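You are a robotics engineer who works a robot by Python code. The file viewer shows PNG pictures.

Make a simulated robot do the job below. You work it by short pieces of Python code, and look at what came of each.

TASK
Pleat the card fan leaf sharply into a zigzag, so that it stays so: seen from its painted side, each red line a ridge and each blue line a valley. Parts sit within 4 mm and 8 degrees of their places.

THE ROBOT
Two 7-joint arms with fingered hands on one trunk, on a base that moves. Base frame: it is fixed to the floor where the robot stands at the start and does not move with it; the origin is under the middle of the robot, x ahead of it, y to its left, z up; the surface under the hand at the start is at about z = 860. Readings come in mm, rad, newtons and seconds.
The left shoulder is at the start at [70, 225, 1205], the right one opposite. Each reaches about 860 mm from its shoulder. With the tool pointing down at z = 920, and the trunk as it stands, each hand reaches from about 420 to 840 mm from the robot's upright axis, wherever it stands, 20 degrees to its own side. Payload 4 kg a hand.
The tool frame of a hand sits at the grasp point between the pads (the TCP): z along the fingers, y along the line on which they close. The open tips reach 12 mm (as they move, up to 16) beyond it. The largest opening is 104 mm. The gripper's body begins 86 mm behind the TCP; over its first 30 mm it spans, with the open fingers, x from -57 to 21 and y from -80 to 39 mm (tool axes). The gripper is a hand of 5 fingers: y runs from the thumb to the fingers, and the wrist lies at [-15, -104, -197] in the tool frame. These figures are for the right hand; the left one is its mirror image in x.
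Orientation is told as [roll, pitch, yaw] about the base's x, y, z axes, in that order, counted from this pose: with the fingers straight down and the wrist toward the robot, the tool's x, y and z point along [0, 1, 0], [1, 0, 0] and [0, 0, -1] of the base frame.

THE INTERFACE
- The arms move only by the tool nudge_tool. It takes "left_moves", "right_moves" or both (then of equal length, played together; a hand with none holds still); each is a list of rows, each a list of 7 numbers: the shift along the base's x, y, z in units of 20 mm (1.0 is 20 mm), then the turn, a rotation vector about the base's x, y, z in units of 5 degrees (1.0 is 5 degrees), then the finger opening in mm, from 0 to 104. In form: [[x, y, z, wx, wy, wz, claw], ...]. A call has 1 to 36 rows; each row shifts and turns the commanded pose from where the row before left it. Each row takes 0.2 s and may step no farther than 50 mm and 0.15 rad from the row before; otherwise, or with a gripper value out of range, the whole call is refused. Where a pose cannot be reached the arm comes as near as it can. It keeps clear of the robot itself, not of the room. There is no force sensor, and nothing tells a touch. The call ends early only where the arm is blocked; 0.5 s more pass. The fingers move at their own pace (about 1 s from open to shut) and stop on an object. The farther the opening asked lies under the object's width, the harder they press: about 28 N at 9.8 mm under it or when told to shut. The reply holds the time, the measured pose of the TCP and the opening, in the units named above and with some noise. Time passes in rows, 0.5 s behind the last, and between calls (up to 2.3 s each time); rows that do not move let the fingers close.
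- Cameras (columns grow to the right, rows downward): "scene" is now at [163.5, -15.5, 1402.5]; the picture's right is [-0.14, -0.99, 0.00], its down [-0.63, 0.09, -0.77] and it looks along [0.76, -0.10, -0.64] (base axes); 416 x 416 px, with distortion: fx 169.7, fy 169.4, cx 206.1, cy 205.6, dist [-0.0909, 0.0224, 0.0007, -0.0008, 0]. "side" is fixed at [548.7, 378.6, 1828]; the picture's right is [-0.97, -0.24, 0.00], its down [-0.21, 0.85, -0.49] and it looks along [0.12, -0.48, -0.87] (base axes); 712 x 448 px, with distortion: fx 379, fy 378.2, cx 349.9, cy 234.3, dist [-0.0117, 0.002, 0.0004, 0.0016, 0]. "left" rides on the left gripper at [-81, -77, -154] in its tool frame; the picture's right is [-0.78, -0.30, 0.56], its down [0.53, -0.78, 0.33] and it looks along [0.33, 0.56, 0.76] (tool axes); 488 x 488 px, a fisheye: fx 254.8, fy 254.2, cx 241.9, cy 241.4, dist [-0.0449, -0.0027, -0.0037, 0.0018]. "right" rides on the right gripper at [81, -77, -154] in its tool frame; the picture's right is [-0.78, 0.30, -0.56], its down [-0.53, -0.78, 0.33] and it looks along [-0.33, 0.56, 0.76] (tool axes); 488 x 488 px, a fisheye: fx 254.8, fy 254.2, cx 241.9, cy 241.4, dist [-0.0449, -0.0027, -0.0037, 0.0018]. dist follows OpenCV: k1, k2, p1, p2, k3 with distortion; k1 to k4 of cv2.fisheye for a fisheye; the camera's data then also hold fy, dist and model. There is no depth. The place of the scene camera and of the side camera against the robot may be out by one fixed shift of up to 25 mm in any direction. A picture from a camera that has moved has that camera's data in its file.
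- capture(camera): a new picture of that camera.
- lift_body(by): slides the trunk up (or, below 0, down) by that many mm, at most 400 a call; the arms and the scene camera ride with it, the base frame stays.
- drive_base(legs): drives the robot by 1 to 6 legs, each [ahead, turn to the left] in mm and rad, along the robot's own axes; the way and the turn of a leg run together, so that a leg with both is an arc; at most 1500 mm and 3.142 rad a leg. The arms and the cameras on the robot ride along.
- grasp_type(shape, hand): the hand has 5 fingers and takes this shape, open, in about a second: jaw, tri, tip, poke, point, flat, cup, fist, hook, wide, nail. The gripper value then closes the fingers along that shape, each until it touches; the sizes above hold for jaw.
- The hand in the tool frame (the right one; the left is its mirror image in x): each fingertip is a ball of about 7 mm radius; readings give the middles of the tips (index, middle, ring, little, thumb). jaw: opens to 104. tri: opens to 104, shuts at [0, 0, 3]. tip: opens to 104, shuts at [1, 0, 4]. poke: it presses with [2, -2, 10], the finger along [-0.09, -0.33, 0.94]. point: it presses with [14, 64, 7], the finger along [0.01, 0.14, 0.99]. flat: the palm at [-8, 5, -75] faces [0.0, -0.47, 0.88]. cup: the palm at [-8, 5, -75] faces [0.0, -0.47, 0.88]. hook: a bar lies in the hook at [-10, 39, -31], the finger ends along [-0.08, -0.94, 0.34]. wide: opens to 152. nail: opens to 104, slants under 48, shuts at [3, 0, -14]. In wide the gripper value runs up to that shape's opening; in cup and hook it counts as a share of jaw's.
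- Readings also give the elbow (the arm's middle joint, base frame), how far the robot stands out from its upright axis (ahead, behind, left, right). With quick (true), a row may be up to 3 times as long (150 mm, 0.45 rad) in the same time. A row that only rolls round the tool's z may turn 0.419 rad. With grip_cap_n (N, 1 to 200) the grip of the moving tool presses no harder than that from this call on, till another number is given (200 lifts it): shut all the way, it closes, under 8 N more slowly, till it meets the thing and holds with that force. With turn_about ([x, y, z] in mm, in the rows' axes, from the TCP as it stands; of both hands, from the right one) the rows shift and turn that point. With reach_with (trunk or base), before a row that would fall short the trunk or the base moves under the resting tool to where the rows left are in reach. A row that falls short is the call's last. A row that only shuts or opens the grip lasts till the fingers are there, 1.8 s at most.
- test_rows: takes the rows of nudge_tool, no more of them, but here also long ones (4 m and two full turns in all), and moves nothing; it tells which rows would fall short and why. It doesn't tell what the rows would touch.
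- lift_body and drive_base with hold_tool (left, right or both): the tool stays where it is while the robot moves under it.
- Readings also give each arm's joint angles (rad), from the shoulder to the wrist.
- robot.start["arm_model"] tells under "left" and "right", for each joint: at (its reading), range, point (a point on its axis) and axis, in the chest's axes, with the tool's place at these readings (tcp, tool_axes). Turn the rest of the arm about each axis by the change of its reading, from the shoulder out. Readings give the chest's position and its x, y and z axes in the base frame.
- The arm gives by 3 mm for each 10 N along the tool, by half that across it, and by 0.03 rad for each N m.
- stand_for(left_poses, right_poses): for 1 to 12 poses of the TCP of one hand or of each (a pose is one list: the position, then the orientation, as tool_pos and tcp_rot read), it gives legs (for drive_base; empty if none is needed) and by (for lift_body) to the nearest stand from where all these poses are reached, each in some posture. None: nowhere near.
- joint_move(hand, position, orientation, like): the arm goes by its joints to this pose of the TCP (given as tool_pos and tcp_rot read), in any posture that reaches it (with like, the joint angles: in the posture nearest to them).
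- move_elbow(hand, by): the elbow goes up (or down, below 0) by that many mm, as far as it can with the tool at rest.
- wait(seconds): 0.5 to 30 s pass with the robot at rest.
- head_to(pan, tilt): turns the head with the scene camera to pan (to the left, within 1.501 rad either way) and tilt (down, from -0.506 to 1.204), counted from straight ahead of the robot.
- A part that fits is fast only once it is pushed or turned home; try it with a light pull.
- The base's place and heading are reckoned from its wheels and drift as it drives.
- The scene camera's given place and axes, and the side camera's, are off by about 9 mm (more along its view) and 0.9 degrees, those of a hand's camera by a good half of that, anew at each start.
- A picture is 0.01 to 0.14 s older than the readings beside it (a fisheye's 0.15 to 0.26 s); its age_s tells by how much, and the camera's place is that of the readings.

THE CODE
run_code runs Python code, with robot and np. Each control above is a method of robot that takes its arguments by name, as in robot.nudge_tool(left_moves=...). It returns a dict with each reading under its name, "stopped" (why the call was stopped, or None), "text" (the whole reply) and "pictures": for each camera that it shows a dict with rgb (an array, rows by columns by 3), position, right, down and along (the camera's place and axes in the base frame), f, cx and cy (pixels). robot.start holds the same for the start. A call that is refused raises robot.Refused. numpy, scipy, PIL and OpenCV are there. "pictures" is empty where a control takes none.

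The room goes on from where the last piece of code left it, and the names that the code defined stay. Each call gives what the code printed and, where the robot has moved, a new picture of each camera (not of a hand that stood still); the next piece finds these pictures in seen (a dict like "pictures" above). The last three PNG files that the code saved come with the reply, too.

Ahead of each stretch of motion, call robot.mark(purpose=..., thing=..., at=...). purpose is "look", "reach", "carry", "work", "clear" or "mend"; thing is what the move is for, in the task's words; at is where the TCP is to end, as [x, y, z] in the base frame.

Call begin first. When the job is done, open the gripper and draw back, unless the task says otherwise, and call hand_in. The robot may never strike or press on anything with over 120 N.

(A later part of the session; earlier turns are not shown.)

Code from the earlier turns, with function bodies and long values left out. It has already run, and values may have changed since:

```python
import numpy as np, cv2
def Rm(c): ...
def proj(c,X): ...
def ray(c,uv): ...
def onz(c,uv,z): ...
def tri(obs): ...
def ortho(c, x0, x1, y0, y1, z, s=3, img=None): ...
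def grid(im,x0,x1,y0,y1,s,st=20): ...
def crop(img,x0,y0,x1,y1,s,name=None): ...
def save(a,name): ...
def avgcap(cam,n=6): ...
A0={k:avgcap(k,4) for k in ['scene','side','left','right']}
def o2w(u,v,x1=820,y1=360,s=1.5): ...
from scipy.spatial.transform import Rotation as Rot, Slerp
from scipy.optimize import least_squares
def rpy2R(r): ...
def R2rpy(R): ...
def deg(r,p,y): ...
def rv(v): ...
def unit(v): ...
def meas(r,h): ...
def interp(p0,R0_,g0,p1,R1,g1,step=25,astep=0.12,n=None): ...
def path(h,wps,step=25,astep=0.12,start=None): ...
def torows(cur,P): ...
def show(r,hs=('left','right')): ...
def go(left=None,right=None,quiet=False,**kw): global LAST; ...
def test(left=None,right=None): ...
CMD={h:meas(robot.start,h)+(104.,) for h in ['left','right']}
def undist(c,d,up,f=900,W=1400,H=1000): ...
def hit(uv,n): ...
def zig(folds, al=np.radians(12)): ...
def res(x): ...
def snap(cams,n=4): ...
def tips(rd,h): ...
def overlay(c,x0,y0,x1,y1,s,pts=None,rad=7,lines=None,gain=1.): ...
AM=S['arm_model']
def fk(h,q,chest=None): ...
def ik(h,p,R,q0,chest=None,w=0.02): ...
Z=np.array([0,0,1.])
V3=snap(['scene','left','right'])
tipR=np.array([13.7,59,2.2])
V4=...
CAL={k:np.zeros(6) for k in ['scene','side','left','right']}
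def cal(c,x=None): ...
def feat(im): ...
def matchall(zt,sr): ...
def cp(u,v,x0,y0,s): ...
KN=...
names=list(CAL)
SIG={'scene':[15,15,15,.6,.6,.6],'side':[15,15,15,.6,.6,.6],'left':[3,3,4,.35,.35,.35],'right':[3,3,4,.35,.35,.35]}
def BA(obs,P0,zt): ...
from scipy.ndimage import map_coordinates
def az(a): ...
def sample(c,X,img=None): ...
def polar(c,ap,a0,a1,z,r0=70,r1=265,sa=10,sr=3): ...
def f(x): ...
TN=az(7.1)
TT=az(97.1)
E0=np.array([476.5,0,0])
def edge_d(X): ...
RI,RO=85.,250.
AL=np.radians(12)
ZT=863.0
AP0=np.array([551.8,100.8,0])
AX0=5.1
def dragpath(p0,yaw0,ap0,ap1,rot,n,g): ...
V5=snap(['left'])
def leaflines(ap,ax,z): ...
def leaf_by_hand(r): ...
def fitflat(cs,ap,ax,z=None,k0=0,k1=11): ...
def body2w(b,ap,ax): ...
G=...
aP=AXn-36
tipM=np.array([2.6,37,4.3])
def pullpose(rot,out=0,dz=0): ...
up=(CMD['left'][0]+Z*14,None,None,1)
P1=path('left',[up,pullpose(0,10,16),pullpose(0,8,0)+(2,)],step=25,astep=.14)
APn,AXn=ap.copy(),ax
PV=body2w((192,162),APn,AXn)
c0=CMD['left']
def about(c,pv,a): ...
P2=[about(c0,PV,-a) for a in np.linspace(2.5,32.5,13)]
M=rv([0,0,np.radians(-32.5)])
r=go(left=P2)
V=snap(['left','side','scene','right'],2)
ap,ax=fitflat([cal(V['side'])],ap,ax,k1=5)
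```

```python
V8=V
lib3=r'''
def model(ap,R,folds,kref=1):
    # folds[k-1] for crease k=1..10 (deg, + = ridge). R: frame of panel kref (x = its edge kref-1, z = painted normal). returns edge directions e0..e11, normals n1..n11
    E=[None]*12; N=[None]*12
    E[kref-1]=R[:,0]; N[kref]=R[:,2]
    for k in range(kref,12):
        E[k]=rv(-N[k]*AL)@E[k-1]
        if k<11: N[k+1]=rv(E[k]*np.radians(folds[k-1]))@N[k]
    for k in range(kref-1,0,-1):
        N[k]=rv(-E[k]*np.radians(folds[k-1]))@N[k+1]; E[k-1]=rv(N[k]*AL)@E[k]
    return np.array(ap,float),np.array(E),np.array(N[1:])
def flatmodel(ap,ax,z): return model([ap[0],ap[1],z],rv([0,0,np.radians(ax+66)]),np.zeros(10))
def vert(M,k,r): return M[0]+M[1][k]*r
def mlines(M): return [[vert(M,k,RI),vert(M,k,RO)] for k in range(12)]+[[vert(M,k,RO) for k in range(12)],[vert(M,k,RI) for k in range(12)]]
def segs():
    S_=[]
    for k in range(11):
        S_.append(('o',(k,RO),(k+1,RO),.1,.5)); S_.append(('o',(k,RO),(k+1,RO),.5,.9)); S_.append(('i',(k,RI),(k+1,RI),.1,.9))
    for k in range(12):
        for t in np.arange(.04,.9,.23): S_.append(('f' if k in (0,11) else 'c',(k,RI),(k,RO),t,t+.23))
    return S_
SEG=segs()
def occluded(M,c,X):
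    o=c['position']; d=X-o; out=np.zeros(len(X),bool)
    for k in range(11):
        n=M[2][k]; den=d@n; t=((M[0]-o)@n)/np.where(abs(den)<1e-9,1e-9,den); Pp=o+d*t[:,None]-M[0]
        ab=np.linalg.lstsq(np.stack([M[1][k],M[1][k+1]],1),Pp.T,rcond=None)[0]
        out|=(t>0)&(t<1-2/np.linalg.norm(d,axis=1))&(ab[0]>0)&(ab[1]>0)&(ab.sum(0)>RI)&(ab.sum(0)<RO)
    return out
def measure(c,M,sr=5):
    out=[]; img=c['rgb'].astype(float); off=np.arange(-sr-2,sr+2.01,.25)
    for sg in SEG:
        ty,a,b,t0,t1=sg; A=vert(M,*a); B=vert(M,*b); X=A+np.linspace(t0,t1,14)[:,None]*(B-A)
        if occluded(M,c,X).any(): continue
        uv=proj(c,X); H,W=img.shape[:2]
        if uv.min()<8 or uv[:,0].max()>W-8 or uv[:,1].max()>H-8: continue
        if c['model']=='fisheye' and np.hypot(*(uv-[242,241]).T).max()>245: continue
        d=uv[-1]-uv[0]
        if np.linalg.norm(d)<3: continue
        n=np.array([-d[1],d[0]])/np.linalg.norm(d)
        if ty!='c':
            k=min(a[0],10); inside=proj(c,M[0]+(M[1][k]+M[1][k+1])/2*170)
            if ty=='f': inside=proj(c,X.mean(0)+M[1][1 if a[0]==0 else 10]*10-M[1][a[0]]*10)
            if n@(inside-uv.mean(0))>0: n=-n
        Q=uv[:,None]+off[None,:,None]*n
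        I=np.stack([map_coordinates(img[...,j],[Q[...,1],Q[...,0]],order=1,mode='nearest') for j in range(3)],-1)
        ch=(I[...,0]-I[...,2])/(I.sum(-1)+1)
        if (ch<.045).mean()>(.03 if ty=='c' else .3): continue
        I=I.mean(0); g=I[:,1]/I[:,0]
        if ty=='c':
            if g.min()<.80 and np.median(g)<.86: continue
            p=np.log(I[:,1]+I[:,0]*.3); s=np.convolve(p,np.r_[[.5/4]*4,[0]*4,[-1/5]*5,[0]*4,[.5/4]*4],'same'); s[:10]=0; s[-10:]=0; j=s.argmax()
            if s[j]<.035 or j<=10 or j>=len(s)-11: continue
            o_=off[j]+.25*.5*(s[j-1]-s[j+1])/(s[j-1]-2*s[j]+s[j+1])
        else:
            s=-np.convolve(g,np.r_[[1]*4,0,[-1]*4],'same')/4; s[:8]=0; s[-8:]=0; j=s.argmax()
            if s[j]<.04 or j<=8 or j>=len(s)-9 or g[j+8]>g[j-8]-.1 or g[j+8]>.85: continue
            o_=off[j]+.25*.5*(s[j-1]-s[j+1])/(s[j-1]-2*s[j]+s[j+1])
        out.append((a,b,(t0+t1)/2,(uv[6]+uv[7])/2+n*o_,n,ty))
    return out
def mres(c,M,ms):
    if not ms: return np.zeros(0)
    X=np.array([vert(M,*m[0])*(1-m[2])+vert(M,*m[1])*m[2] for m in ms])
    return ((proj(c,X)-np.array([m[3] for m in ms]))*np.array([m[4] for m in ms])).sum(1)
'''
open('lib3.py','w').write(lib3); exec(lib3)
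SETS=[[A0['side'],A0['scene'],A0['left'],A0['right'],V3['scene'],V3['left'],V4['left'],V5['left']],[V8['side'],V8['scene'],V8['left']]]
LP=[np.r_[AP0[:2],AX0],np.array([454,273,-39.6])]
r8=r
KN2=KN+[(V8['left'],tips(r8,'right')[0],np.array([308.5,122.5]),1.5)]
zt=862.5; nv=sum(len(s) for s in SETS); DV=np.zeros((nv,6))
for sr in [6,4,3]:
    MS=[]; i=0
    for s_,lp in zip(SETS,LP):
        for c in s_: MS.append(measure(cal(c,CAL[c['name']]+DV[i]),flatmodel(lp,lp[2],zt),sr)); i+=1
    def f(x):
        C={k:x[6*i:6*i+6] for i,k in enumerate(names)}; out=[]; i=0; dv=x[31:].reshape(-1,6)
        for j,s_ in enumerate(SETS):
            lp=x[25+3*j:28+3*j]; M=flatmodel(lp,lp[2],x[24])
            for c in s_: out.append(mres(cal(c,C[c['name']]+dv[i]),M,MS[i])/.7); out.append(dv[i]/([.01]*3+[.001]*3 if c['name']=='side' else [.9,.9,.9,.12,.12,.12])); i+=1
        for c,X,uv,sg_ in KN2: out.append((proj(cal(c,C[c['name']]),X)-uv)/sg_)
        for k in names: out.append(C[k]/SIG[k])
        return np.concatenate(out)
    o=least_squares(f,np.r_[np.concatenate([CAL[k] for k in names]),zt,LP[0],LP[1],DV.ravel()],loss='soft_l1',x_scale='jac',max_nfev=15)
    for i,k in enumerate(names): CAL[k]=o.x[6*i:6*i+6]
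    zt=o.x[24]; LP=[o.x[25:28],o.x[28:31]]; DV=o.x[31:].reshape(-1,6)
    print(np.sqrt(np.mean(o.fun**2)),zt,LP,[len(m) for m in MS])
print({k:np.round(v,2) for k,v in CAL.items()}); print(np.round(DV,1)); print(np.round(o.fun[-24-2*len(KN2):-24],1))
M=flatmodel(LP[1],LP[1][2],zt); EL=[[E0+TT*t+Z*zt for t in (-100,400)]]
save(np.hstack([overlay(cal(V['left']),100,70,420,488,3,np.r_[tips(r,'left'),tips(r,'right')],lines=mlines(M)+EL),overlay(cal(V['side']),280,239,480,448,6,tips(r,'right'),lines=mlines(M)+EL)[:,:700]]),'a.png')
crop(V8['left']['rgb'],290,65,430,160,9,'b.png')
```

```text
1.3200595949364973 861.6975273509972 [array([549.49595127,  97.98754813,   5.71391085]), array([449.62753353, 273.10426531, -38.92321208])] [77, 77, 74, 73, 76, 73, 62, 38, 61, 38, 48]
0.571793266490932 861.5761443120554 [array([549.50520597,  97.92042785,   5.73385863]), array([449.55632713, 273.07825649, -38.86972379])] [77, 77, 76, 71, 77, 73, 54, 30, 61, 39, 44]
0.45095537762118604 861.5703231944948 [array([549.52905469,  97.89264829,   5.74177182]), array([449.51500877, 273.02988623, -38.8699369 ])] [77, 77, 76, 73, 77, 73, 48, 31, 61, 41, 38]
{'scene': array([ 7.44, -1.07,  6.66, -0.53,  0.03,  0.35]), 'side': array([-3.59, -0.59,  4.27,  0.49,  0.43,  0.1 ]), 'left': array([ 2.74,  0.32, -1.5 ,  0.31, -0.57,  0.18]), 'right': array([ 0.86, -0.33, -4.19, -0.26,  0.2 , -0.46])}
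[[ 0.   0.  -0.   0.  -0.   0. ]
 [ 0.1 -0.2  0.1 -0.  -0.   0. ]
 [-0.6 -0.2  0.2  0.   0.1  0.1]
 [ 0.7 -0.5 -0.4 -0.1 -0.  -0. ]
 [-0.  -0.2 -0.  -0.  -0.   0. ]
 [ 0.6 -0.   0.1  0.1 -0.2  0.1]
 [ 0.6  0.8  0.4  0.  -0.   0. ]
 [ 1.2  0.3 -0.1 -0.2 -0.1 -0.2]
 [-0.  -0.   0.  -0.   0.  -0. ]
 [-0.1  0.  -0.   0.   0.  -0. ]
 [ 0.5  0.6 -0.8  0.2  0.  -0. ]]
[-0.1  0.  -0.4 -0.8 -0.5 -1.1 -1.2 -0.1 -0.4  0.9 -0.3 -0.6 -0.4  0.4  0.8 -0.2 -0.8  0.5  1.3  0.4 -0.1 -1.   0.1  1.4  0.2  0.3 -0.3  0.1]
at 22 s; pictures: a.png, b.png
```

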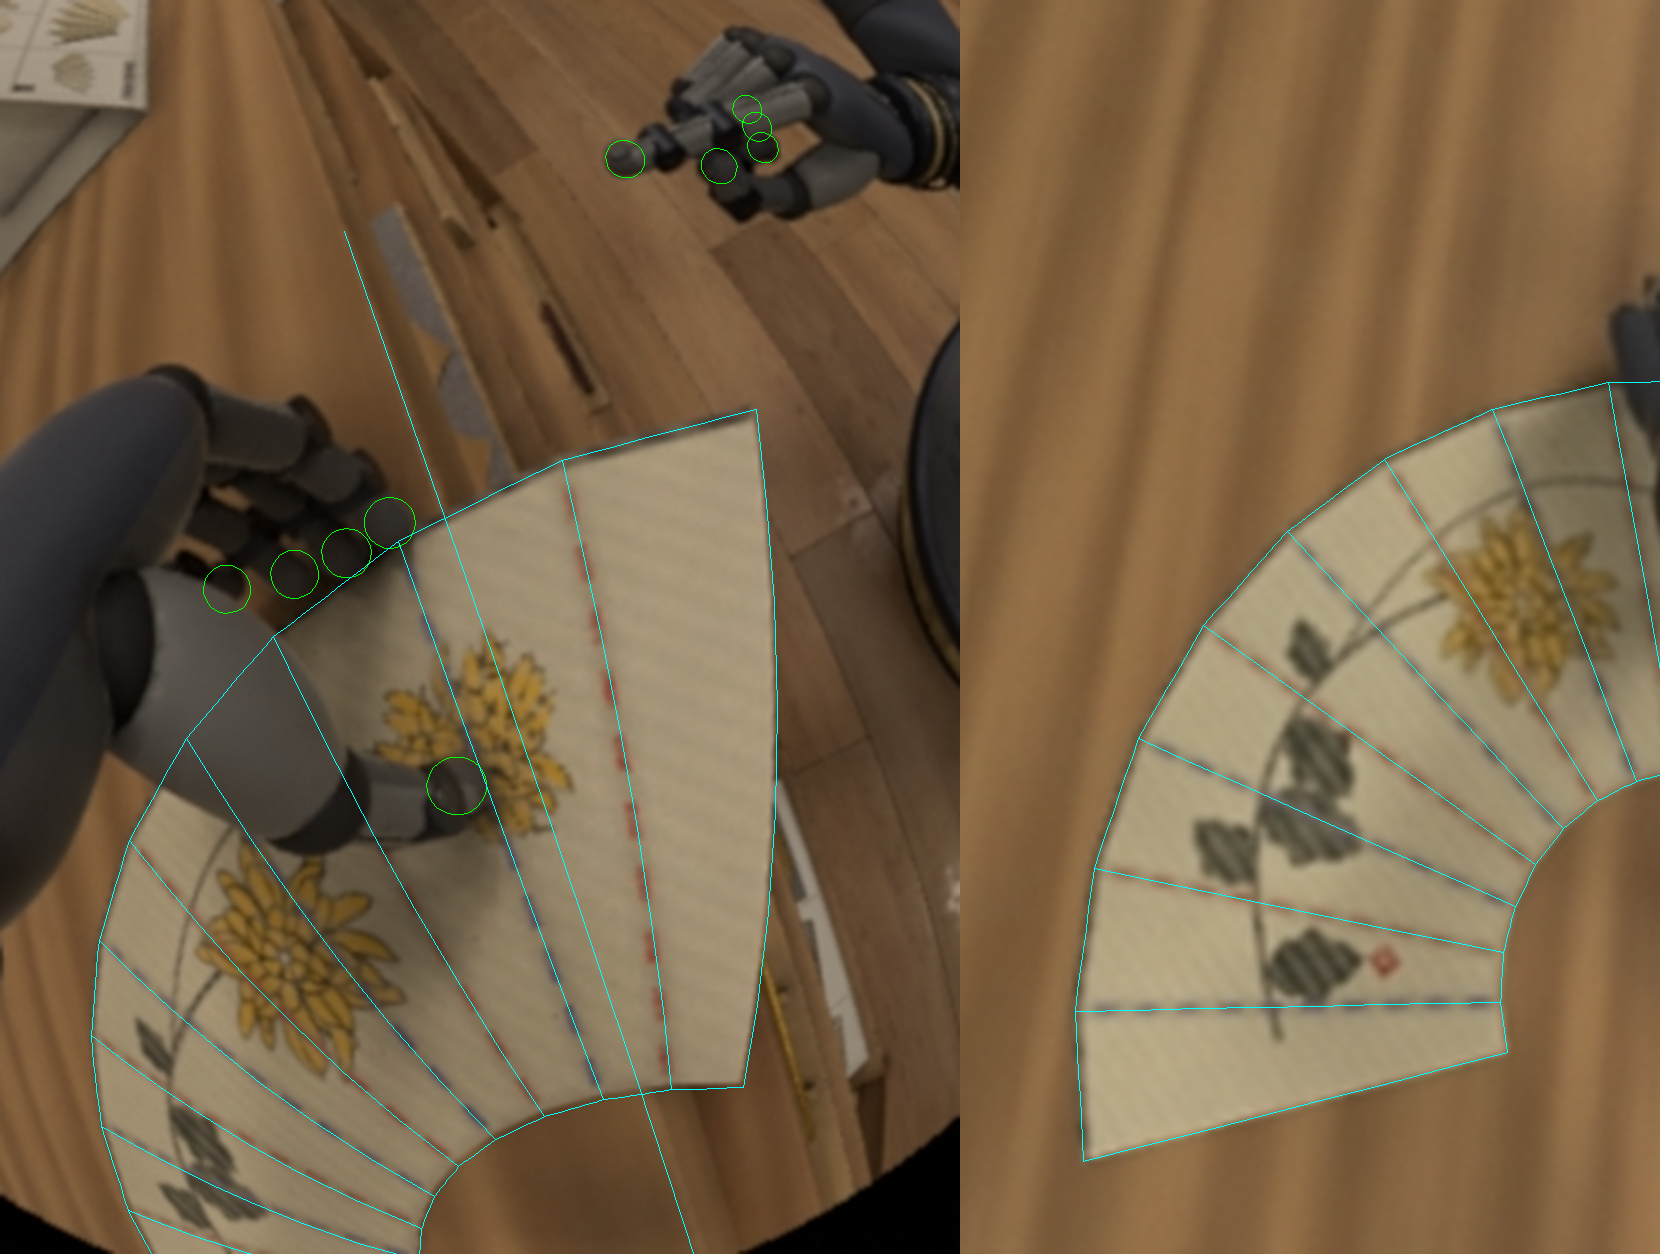

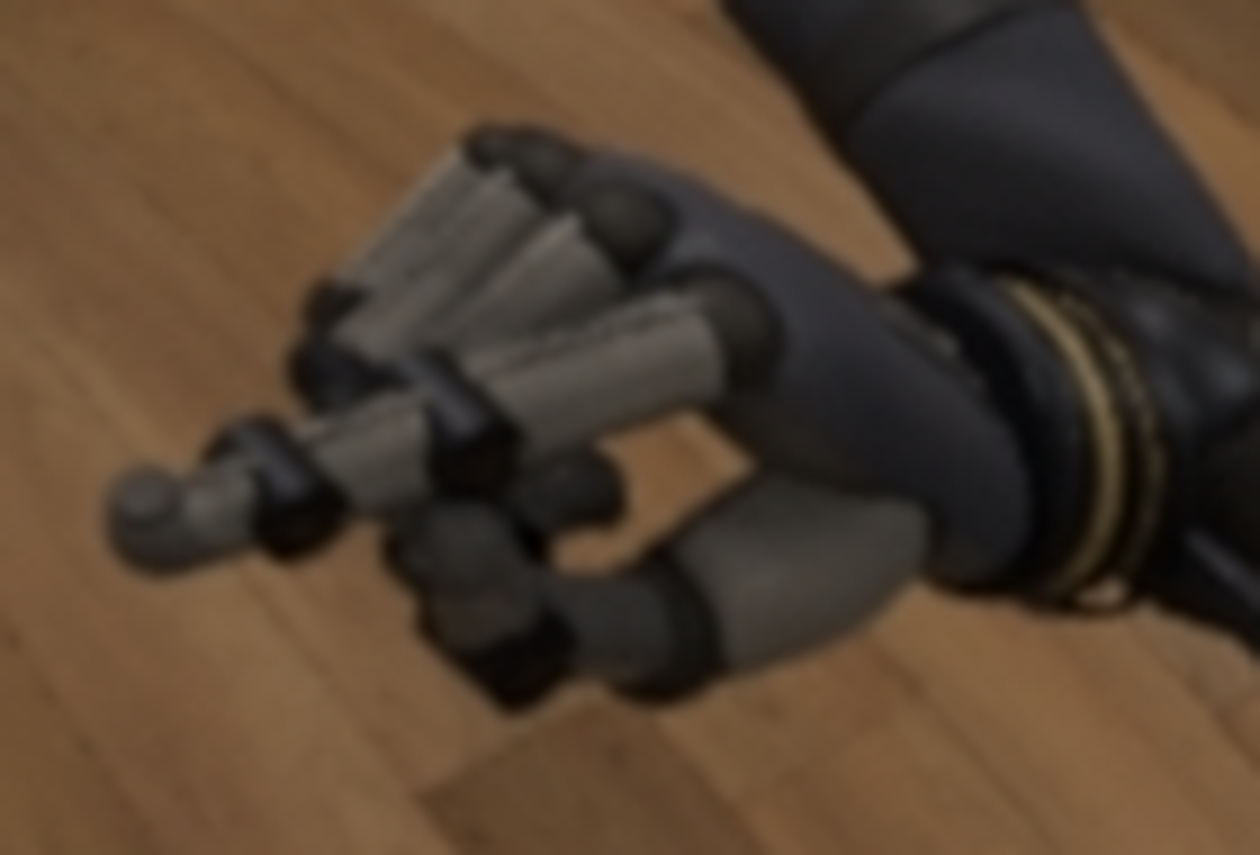

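```python
ZT=861.5
def edge_ortho(c,t0=-150,t1=330,d0=-30,d1=30,s=3,z=860.5):
    T_,D_=np.meshgrid(np.arange(t1,t0,-1/s),np.arange(d1,d0,-1/s)); X=E0+T_[...,None]*TT+D_[...,None]*TN+Z*z
    uv=proj(c,X).astype(np.float32); im=cv2.remap(c['rgb'],uv[...,0],uv[...,1],cv2.INTER_CUBIC); im=np.clip(im*1.4,0,255).astype(np.uint8)
    for u in range(0,im.shape[1],60): im[d1*s,u:u+12]=(0,255,255)
    return im
save(np.vstack([edge_ortho(cal(c)) for c in [A0['side'],V8['side'],V8['left'],V3['left'],V3['scene'],A0['right']]]),'a.png')
APx=np.r_[LP[1][:2],0]; AXx=LP[1][2]; f9=AXx-42
def ridge(ap,fv,th,sgn):
    # valley azimuth fv fixed; ridge lies toward sgn (+1 ccw). returns ridge dir, beta(deg), half dihedral
    a=az(fv); t=az(fv+90*sgn); th=np.radians(th); e=np.cos(AL)*a+np.sin(AL)*(np.cos(th)*t+np.sin(th)*Z)
    b=np.degrees(np.arctan(np.tan(AL)*np.cos(th))); n=unit(np.cross(a,e)); hd=np.arccos(abs(n@az(fv+sgn*b+90))); return e,b,hd
def punchpt(ap,fv,th,sgn,r=238):
    e,b,hd=ridge(ap,fv,th,sgn); dn=unit(-Z-(-Z@e)*e); return np.r_[ap[:2],ZT]+e*r+dn*(7.5/np.sin(max(hd,1e-3)) if th>0 else 7.5)
def diepose(ap,fv,g,uf=8,rd=192,z=872.0):
    return np.r_[ap[:2],z]+az(fv)*rd+az(fv+90)*(uf-7-g/2),deg(0,0,fv+90),g
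RP1=rv([0,0,np.radians(68)])@rv([np.radians(60),0,0])@deg(0,-88,0)
def rp(tip,R): return np.array(tip)-R@tipR,R,0.
seq=[(0,66),(8,66),(16,66),(23,63),(30,59),(35,56),(40,52.5),(45,48.5),(50,45),(55,41),(60,36.5)]
for th,g in seq: print(th,np.round(punchpt(APx,f9,th,-1),1),round(edge_d(punchpt(APx,f9,th,-1)),1))
d0=diepose(APx,f9,66); t0=punchpt(APx,f9,0,-1)-Z*9
PL=path('left',[(CMD['left'][0]+Z*12+az(-80)*4,None,None,1),(d0[0]+Z*10,d0[1],66)],astep=.14)
PR=path('right',[rp(t0-az(68)*30-Z*6,RP1)+(len(PL)-1,),rp(t0,RP1)+(1,)])
print(len(PL),test(left=PL+[diepose(APx,f9,g) for th,g in seq],right=PR+[rp(punchpt(APx,f9,th,-1),RP1) for th,g in seq]))
```

```text
0 [437.6  35.3 854. ] -34.2
8 [438.1  35.2 860.8] -33.8
16 [439.5  35.2 867.4] -32.4
23 [441.5  35.3 872.7] -30.4
30 [444.1  35.5 877.7] -27.7
35 [446.4  35.7 880.9] -25.4
40 [449.   35.9 883.7] -22.8
45 [451.9  36.1 886.1] -19.9
50 [455.1  36.3 888. ] -16.8
55 [458.5  36.5 889.3] -13.3
60 [462.2  36.6 889.8] -9.7
12 right hand would fall short: row 10, 11 (row 10: joint 7 at its end (1 is at the shoulder); short by 11.0 mm and 0.14 rad; another posture of the arm reaches the last pose; with reach_with the robot looks for a place from which the rows are in reach)
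left fingertips at the last pose, as now bent (base frame): [[500.0, 80.0, 868.0], [498.0, 95.0, 868.0], [496.0, 112.0, 872.0], [495.0, 129.0, 884.0], [425.0, 74.0, 869.0]]
right fingertips at the last pose, as now bent (base frame): [[465.0, 38.0, 890.0], [400.0, -3.0, 839.0], [403.0, -11.0, 824.0], [408.0, -17.0, 813.0], [429.0, 19.0, 881.0]]
at 22 s; pictures: scene, side, a.png
```

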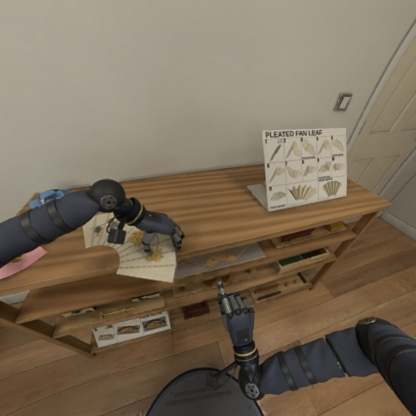

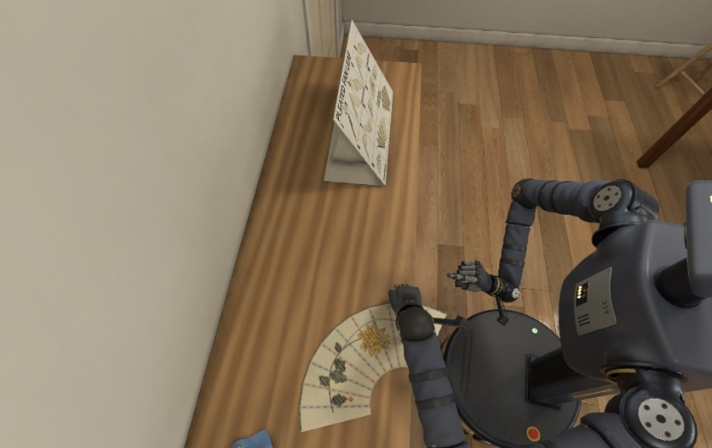

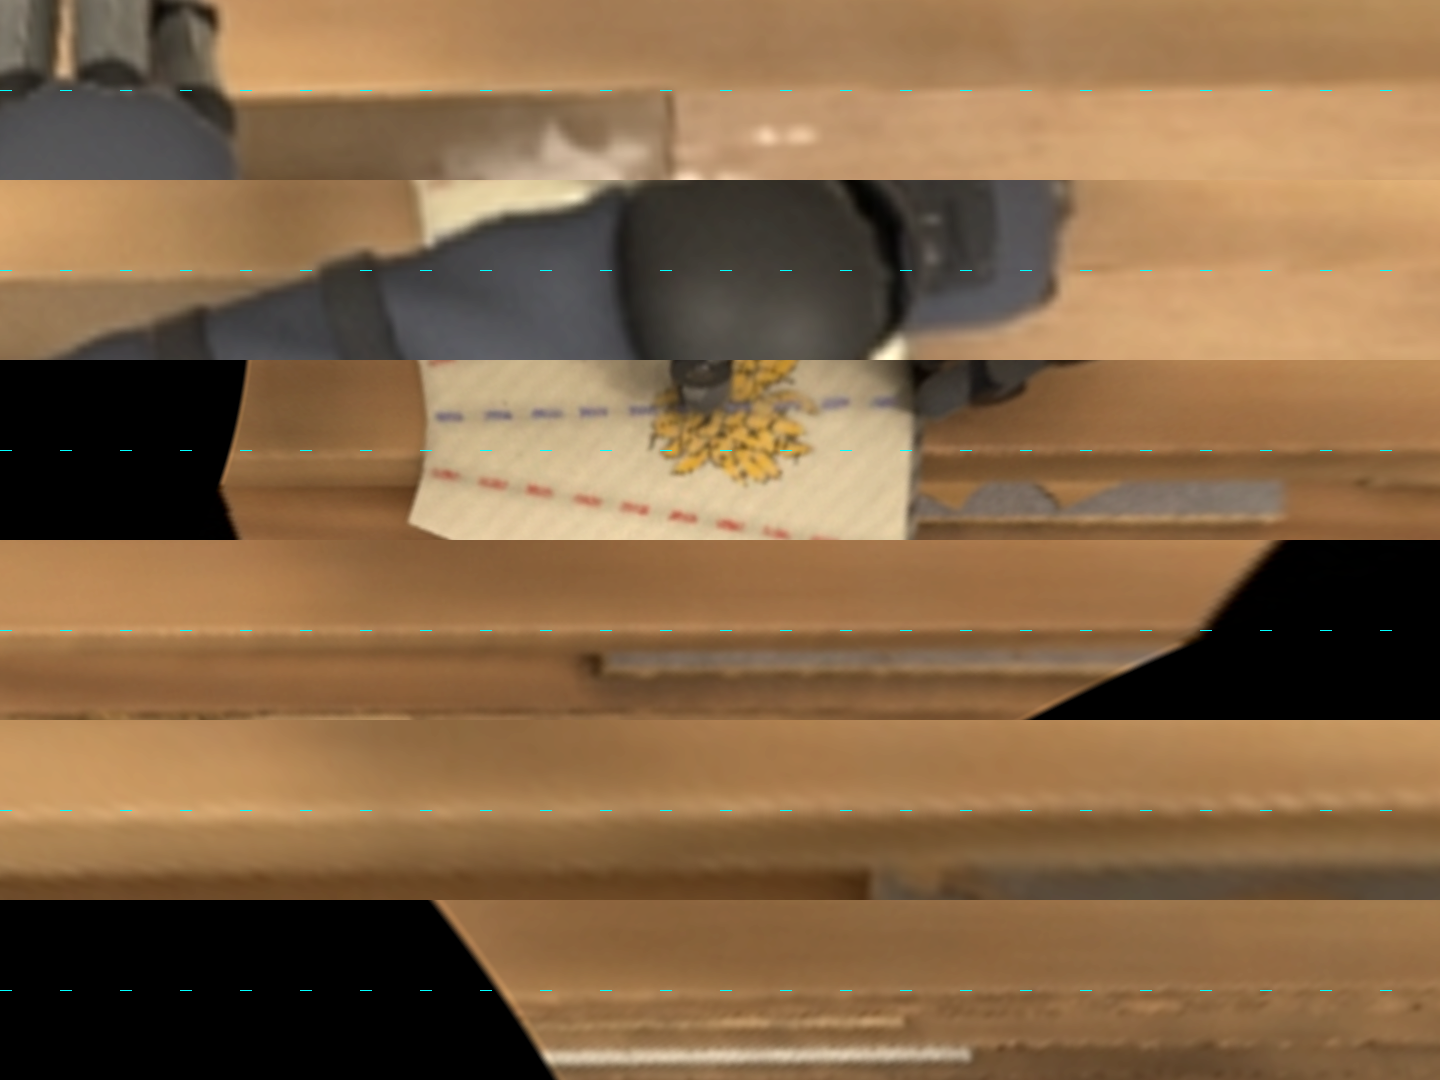

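```python
TN=az(7.6); TT=az(97.6); E0=np.array([476.,0,0])
CH=[-.5,0,1093.5]
def track(h,P,q0):
    q=np.array(q0); out=[]; lo,hi=np.array(AM[h]['range']).T
    for p,R,g in P:
        qp=q.copy()
        def f(x):
            P_,Q,_=fk(h,x,CH); return np.r_[(P_-p)/100,Rot.from_matrix(Q@R.T).as_rotvec(),.01*(x-qp)]
        q=least_squares(f,q).x; out.append(q)
    return np.array(out)
for azm,roll,pit in [(68,60,-88),(60,45,-88),(50,45,-88),(68,60,-100),(75,40,-88),(55,60,-88)]:
    RP1=rv([0,0,np.radians(azm)])@rv([np.radians(roll),0,0])@deg(0,pit,0)
    PR=path('right',[rp(t0-az(azm)*30-Z*6,RP1)+(11,),rp(t0,RP1)+(1,)]); PP=PR+[rp(punchpt(APx,f9,th,-1),RP1) for th,g in seq]
    Q=track('right',PP,r['right_joint angles']); print(azm,roll,pit,np.round(Q[11],2),np.round(Q[-1],2),test(right=PP).split('\n')[0][:150])
```

```text
68 60 -88 [ 0.73  0.58 -1.89  1.88 -1.52 -1.19  3.28] [ 0.81  0.61 -1.83  1.97 -1.41 -1.12  3.22] right hand would fall short: row 10, 11 (row 10: joint 7 at its end (1 is at the shoulder); short by 11.0 mm and 0.157 rad; another posture of the arm
60 45 -88 [ 0.71  0.51 -1.89  1.75 -1.62 -1.32  3.1 ] [ 0.78  0.55 -1.84  1.85 -1.53 -1.24  3.05] right hand would fall short: row 11 (row 11: joint 7 at its end (1 is at the shoulder); short by 12.0 mm and 0.105 rad; another posture of the arm rea
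50 45 -88 [ 0.62  0.44 -1.83  1.73 -1.56 -1.42  2.94] [ 0.69  0.47 -1.78  1.84 -1.47 -1.35  2.87] every row is in reach
68 60 -100 [ 0.62  0.44 -1.83  1.77 -1.53 -1.38  3.22] [ 0.7   0.47 -1.78  1.88 -1.43 -1.32  3.15] right hand would fall short: row 10, 11 (row 10: joint 7 at its end (1 is at the shoulder); short by 11.0 mm and 0.122 rad; another posture of the arm
75 40 -88 [ 0.86  0.56 -2.    1.66 -1.81 -1.23  3.4 ] [ 0.95  0.6  -1.96  1.75 -1.74 -1.15  3.39] right hand would fall short: row 9, 10, 11 (row 9: joint 7 at its end (1 is at the shoulder); short by 8.0 mm and 0.087 rad; another posture of the ar
55 60 -88 [ 0.61  0.47 -1.81  1.86 -1.44 -1.35  3.06] [ 0.68  0.49 -1.75  1.96 -1.33 -1.3   2.98] right hand would fall short: row 11 (row 11: joint 7 at its end (1 is at the shoulder); short by 8.0 mm and 0.07 rad; another posture of the arm reach
at 22 s; pictures: scene, side
```

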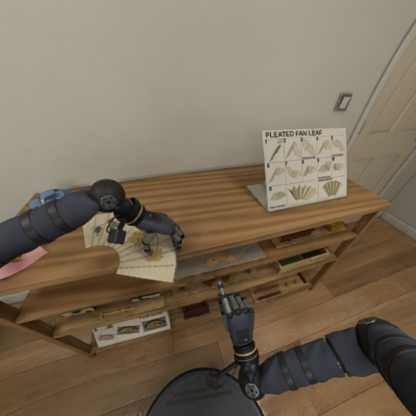

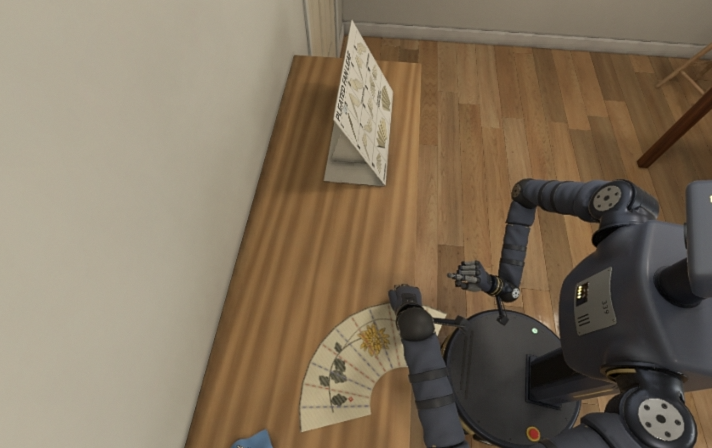

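```python
for azm,roll,pit in [(55,45,-30),(55,35,-30),(60,40,-25),(50,45,-25)]:
    RP1=rv([0,0,np.radians(azm)])@rv([0,np.radians(pit),0])@rv([np.radians(roll),0,0])@deg(0,-90,0)
    PR=path('right',[rp(t0-az(azm)*25-Z*12,RP1)+(11,),rp(t0,RP1)+(1,)]); PP=PR+[rp(punchpt(APx,f9,th,-1),RP1) for th,g in seq]
    Q=track('right',PP,r['right_joint angles']); print(azm,roll,pit,np.round(Q[11],2),np.round(Q[-1],2),test(right=PP).split('\n')[0][:150])
    body=np.array([[-10,33,-20],[-27,30,-22],[-44,25,-30],[-48,33,-66],[-8,38,-60],[18,31,-27]])
    for P_ in (PP[12],PP[-2]):
        B=P_[0]+body@P_[1].T; print('   ',np.round(edge_d(B)),np.round(B[:,2]))
```

```text
55 45 -30 [ 0.59  0.09 -1.82  1.09 -1.79 -1.81  3.51] [ 0.68  0.15 -1.79  1.24 -1.76 -1.73  3.44] right hand would fall short: row 8, 9, 10, 11 (row 8: joint 7 at its end (1 is at the shoulder); short by 5.0 mm and 0.035 rad; another posture of the
    [-36. -25. -18. -34. -59. -62.] [812. 799. 782. 766. 797. 825.]
    [-15.  -4.   3. -13. -38. -41.] [848. 835. 817. 802. 832. 860.]
55 35 -30 [ 0.61  0.06 -1.83  0.97 -1.84 -1.87  3.45] [ 0.7   0.13 -1.8   1.13 -1.82 -1.78  3.38] right hand would fall short: row 9, 10, 11 (row 9: joint 6, 7 at its end (1 is at the shoulder); short by 12.0 mm and 0.087 rad; another posture of th
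    [-31. -19. -11. -28. -56. -58.] [813. 801. 785. 771. 797. 822.]
    [-10.   2.  10.  -7. -35. -37.] [848. 836. 820. 806. 833. 857.]
60 40 -25 [ 0.64  0.18 -1.86  1.17 -1.82 -1.74  3.47] [ 0.72  0.23 -1.83  1.31 -1.78 -1.66  3.41] right hand would fall short: row 9, 10, 11 (row 9: joint 6, 7 at its end (1 is at the shoulder); short by 13.0 mm and 0.122 rad; another posture of th
    [-35. -24. -17. -32. -58. -62.] [813. 800. 783. 771. 800. 825.]
    [-15.  -3.   4. -11. -37. -41.] [848. 835. 819. 807. 836. 860.]
50 45 -25 [ 0.58  0.13 -1.81  1.18 -1.76 -1.77  3.36] [ 0.66  0.18 -1.77  1.33 -1.72 -1.7   3.29] right hand would fall short: row 9, 10, 11 (row 9: joint 7 at its end (1 is at the shoulder); short by 9.0 mm and 0.07 rad; another posture of the arm
    [-38. -29. -23. -43. -65. -63.] [813. 799. 782. 769. 800. 826.]
    [-17.  -8.  -3. -22. -44. -42.] [848. 834. 817. 804. 836. 862.]
at 22 s; pictures: scene, side
```

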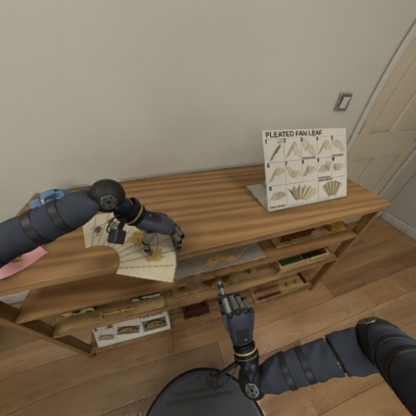

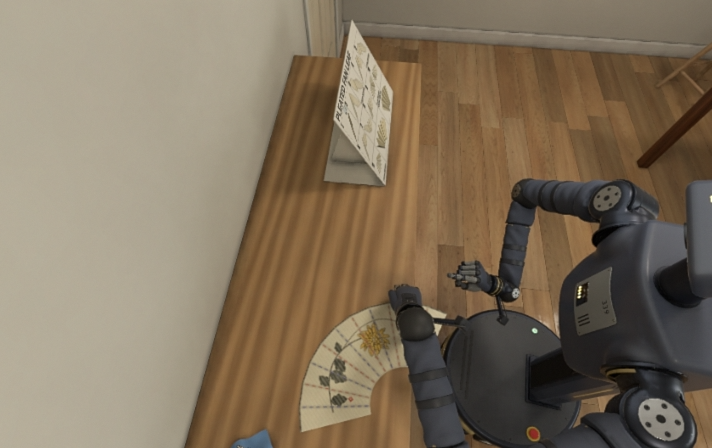

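```python
RSPH=np.array([[13,56,-13,8.5],[12,50,-33,9.5],[8,32,-72,11],[17.9,31.5,-27.2,7.5],[22,12,-35,10],[22,-14,-55,13],[-9,32,-22,9],[-26,28,-24,9],[-42,22,-33,8],[-46,28,-70,10]])
def leafpts(M,ks=range(11)):
    a=np.linspace(0,1,14)[:,None,None]; rr=np.linspace(RI,RO,42)[None,:,None]
    return np.concatenate([(M[0]+(M[1][k]*(1-a)+M[1][k+1]*a)*rr).reshape(-1,3) for k in ks])
def tabdist(X):
    d=-edge_d(X); dz=np.maximum(X[:,2]-860.8,833-X[:,2]); return np.where((d>0)|(dz>0),np.hypot(np.maximum(d,0),np.maximum(dz,0)),np.maximum(d,dz))
def st1(th):
    hd=np.degrees(ridge(APx,f9,th,-1)[2]); fo=np.zeros(10); fo[8]=-th; fo[9]=180-2*hd
    return model([APx[0],APx[1],ZT],rv([0,0,np.radians(AXx+66)]),fo)
res=[]
for azm in [40,45,50,55,60]:
  for roll in [10,20,30,40]:
    for pit in [0,-10,-20]:
        RP1=rv([0,0,np.radians(azm)])@rv([0,np.radians(pit),0])@rv([np.radians(roll),0,0])@deg(0,-90,0)
        q=track('right',[rp(t0,RP1)],[.62,.44,-1.83,1.73,-1.56,-1.42,2.94])[0]
        cl=[];ct=[]
        for th in [20,35,45]:
            P_=rp(punchpt(APx,f9,th,-1,241),RP1); B=P_[0]+RSPH[:,:3]@RP1.T; L=leafpts(st1(th),[9,10])
            cl.append(np.linalg.norm(B[:,None]-L,axis=2).min(1)-RSPH[:,3]); ct.append((tabdist(B)-RSPH[:,3]).min())
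        cl=np.min(cl,0)
        if q[6]<2.95: res.append((azm,roll,pit,q[5],q[6],cl[0],cl[1:].min(),min(ct)))
print(np.round(res,1))
c=cal(V8['left']); P_,R_=meas(r8,'right'); save(overlay(c,290,65,430,160,9,P_+RSPH[:,:3]@R_.T,rad=9),'b.png')
```

```text
[[ 40.   10.    0.   -1.5   2.6  -4.8   1.   14.5]
 [ 40.   10.  -10.   -1.6   2.7  -3.5   4.3   8. ]
 [ 40.   10.  -20.   -1.8   2.8  -1.4   4.1   0.3]
 [ 40.   20.    0.   -1.5   2.7  -5.4  -3.6  18.3]
 [ 40.   20.  -10.   -1.7   2.8  -3.9   2.   11.7]
 [ 40.   20.  -20.   -1.8   2.9  -1.6   2.7   4.6]
 [ 40.   30.    0.   -1.5   2.7  -5.9  -5.5  22.5]
 [ 40.   30.  -10.   -1.7   2.9  -4.3  -2.1  15.3]
 [ 40.   40.    0.   -1.6   2.8  -6.4  -4.1  27. ]
 [ 45.   10.    0.   -1.4   2.7  -3.6   3.2  10. ]
 [ 45.   10.  -10.   -1.6   2.8  -2.5   6.6   3.2]
 [ 45.   10.  -20.   -1.8   2.9  -0.7   6.5  -3.8]
 [ 45.   20.    0.   -1.5   2.7  -4.1  -1.6  15. ]
 [ 45.   20.  -10.   -1.6   2.9  -3.    2.6   8.4]
 [ 45.   30.    0.   -1.5   2.8  -4.6  -6.   19.8]
 [ 45.   40.    0.   -1.5   2.8  -5.1  -4.2  24.9]
 [ 50.   10.    0.   -1.4   2.8  -2.7   5.3   4.8]
 [ 50.   10.  -10.   -1.6   2.9  -1.5   8.1  -1.5]
 [ 50.   20.    0.   -1.4   2.8  -3.1   0.9  10.7]
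 [ 50.   30.    0.   -1.4   2.9  -3.5  -3.3  17.1]
 [ 50.   40.    0.   -1.4   2.9  -3.9  -3.5  22.7]
 [ 55.   10.    0.   -1.4   2.9  -1.7   7.6  -0.4]
 [ 55.   20.    0.   -1.4   2.9  -2.2   3.2   6.1]]
at 22 s; pictures: b.png
```

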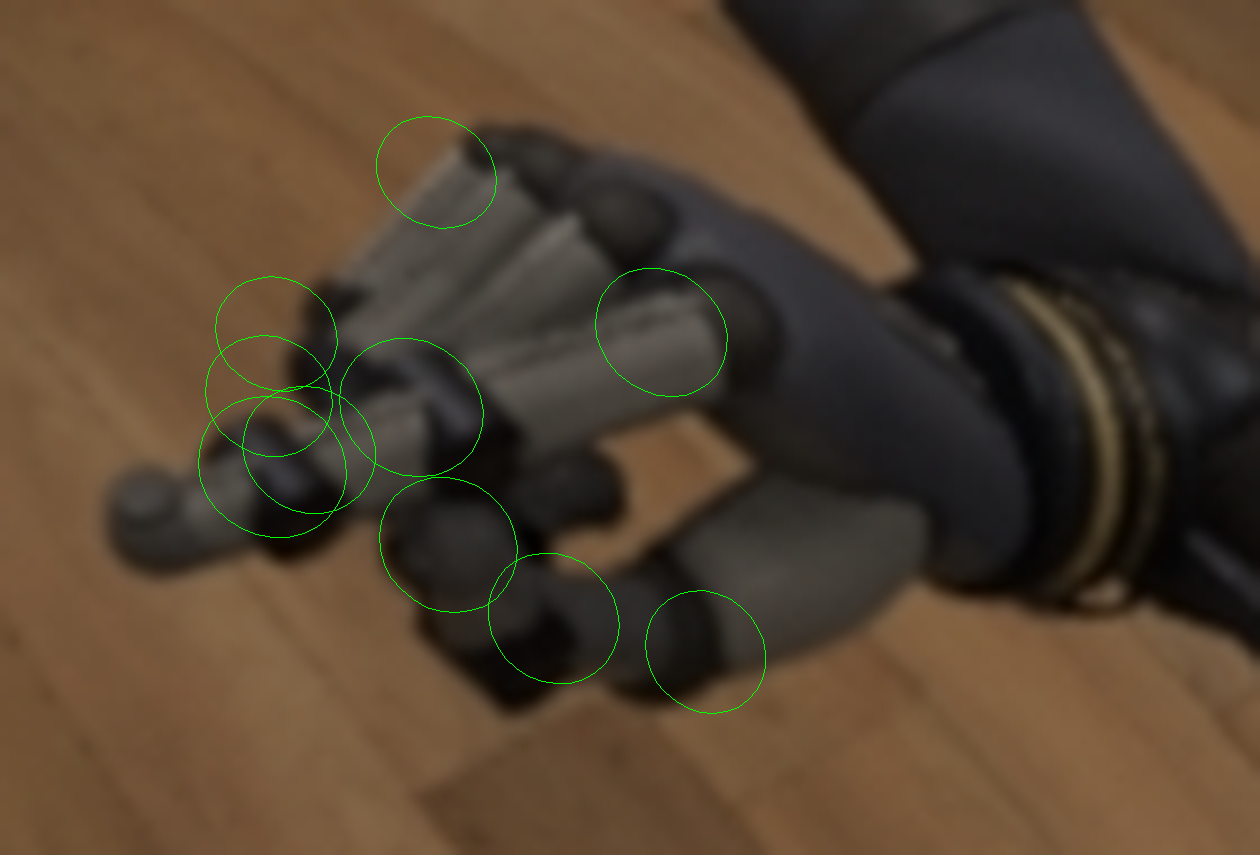

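```python
RSPH=np.array([[13,55,-15,8.5],[12,48,-38,9.5],[8,28,-76,11],[17.9,31.5,-27.2,7.5],[24,12,-27,10],[22,-14,-55,13],[-9,30,-33,9],[-26,25,-35,9],[-42,19,-43,8],[-46,22,-76,10]])
RP1=rv([0,0,np.radians(50)])@rv([0,np.radians(-8),0])@rv([np.radians(10),0,0])@deg(0,-90,0)
t0=punchpt(APx,f9,0,-1,241)-Z*7
d0=diepose(APx,f9,66,z=872.3)
PL=path('left',[(CMD['left'][0]+Z*10+az(-80)*4,None,None,1),(d0[0]+Z*10,d0[1],66),d0+(2,)],astep=.14)
PR=path('right',[rp(t0-az(50)*20-Z*8,RP1)+(len(PL)-3,),rp(t0,RP1)+(2,)])
t=test(left=PL,right=PR); print(t)
robot.mark(purpose='reach',thing='card fan leaf: first red line',at=list(d0[0]))
if t.startswith('every'):
    r=go(left=PL,right=PR); V9=snap(['left','right','scene','side'],2); r9=r
    M=flatmodel(APx,AXx,ZT); T=np.r_[tips(r,'left'),tips(r,'right')[[0,4]]]; print(np.round(T,1))
    save(overlay(cal(V9['left']),120,150,420,450,4,T,lines=mlines(M)),'a.png')
    save(overlay(cal(V9['right']),60,60,400,360,4,T,lines=mlines(M)),'b.png')
```

```text
every row is in reach
left fingertips at the last pose, as now bent (base frame): [[486.0, 77.0, 868.0], [483.0, 93.0, 868.0], [481.0, 110.0, 872.0], [481.0, 126.0, 884.0], [411.0, 71.0, 869.0]]
right fingertips at the last pose, as now bent (base frame): [[440.0, 33.0, 848.0], [416.0, -11.0, 771.0], [425.0, -25.0, 765.0], [431.0, -35.0, 762.0], [416.0, 20.0, 817.0]]
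left pos [447.7  78.1 872.4] rpy [ 0.1 -0.3  9.2] grip 65.8 err [-0.7 -0.3  0.1] [ 0.1 -0.3  0. ] q [ 1.37  0.57 -1.47  2.26  0.78 -1.81  1.72]
right pos [447.2  37.9 787.3] rpy [128.8 -77.1 -78. ] grip 0.0 err [3.3 2.9 0.5] [0.1 0.1 0.1] q [ 0.72  0.38 -1.88  1.35 -1.93 -1.55  2.88]
[[488.1  78.6 868.8]
 [485.5  94.9 868.2]
 [483.2 111.7 873. ]
 [483.8 126.4 884.2]
 [407.6  71.3 869.3]
 [440.8  35.1 847.5]
 [417.6  21.4 817.3]]
at 25 s; pictures: scene, right, left, side, a.png, b.png
```

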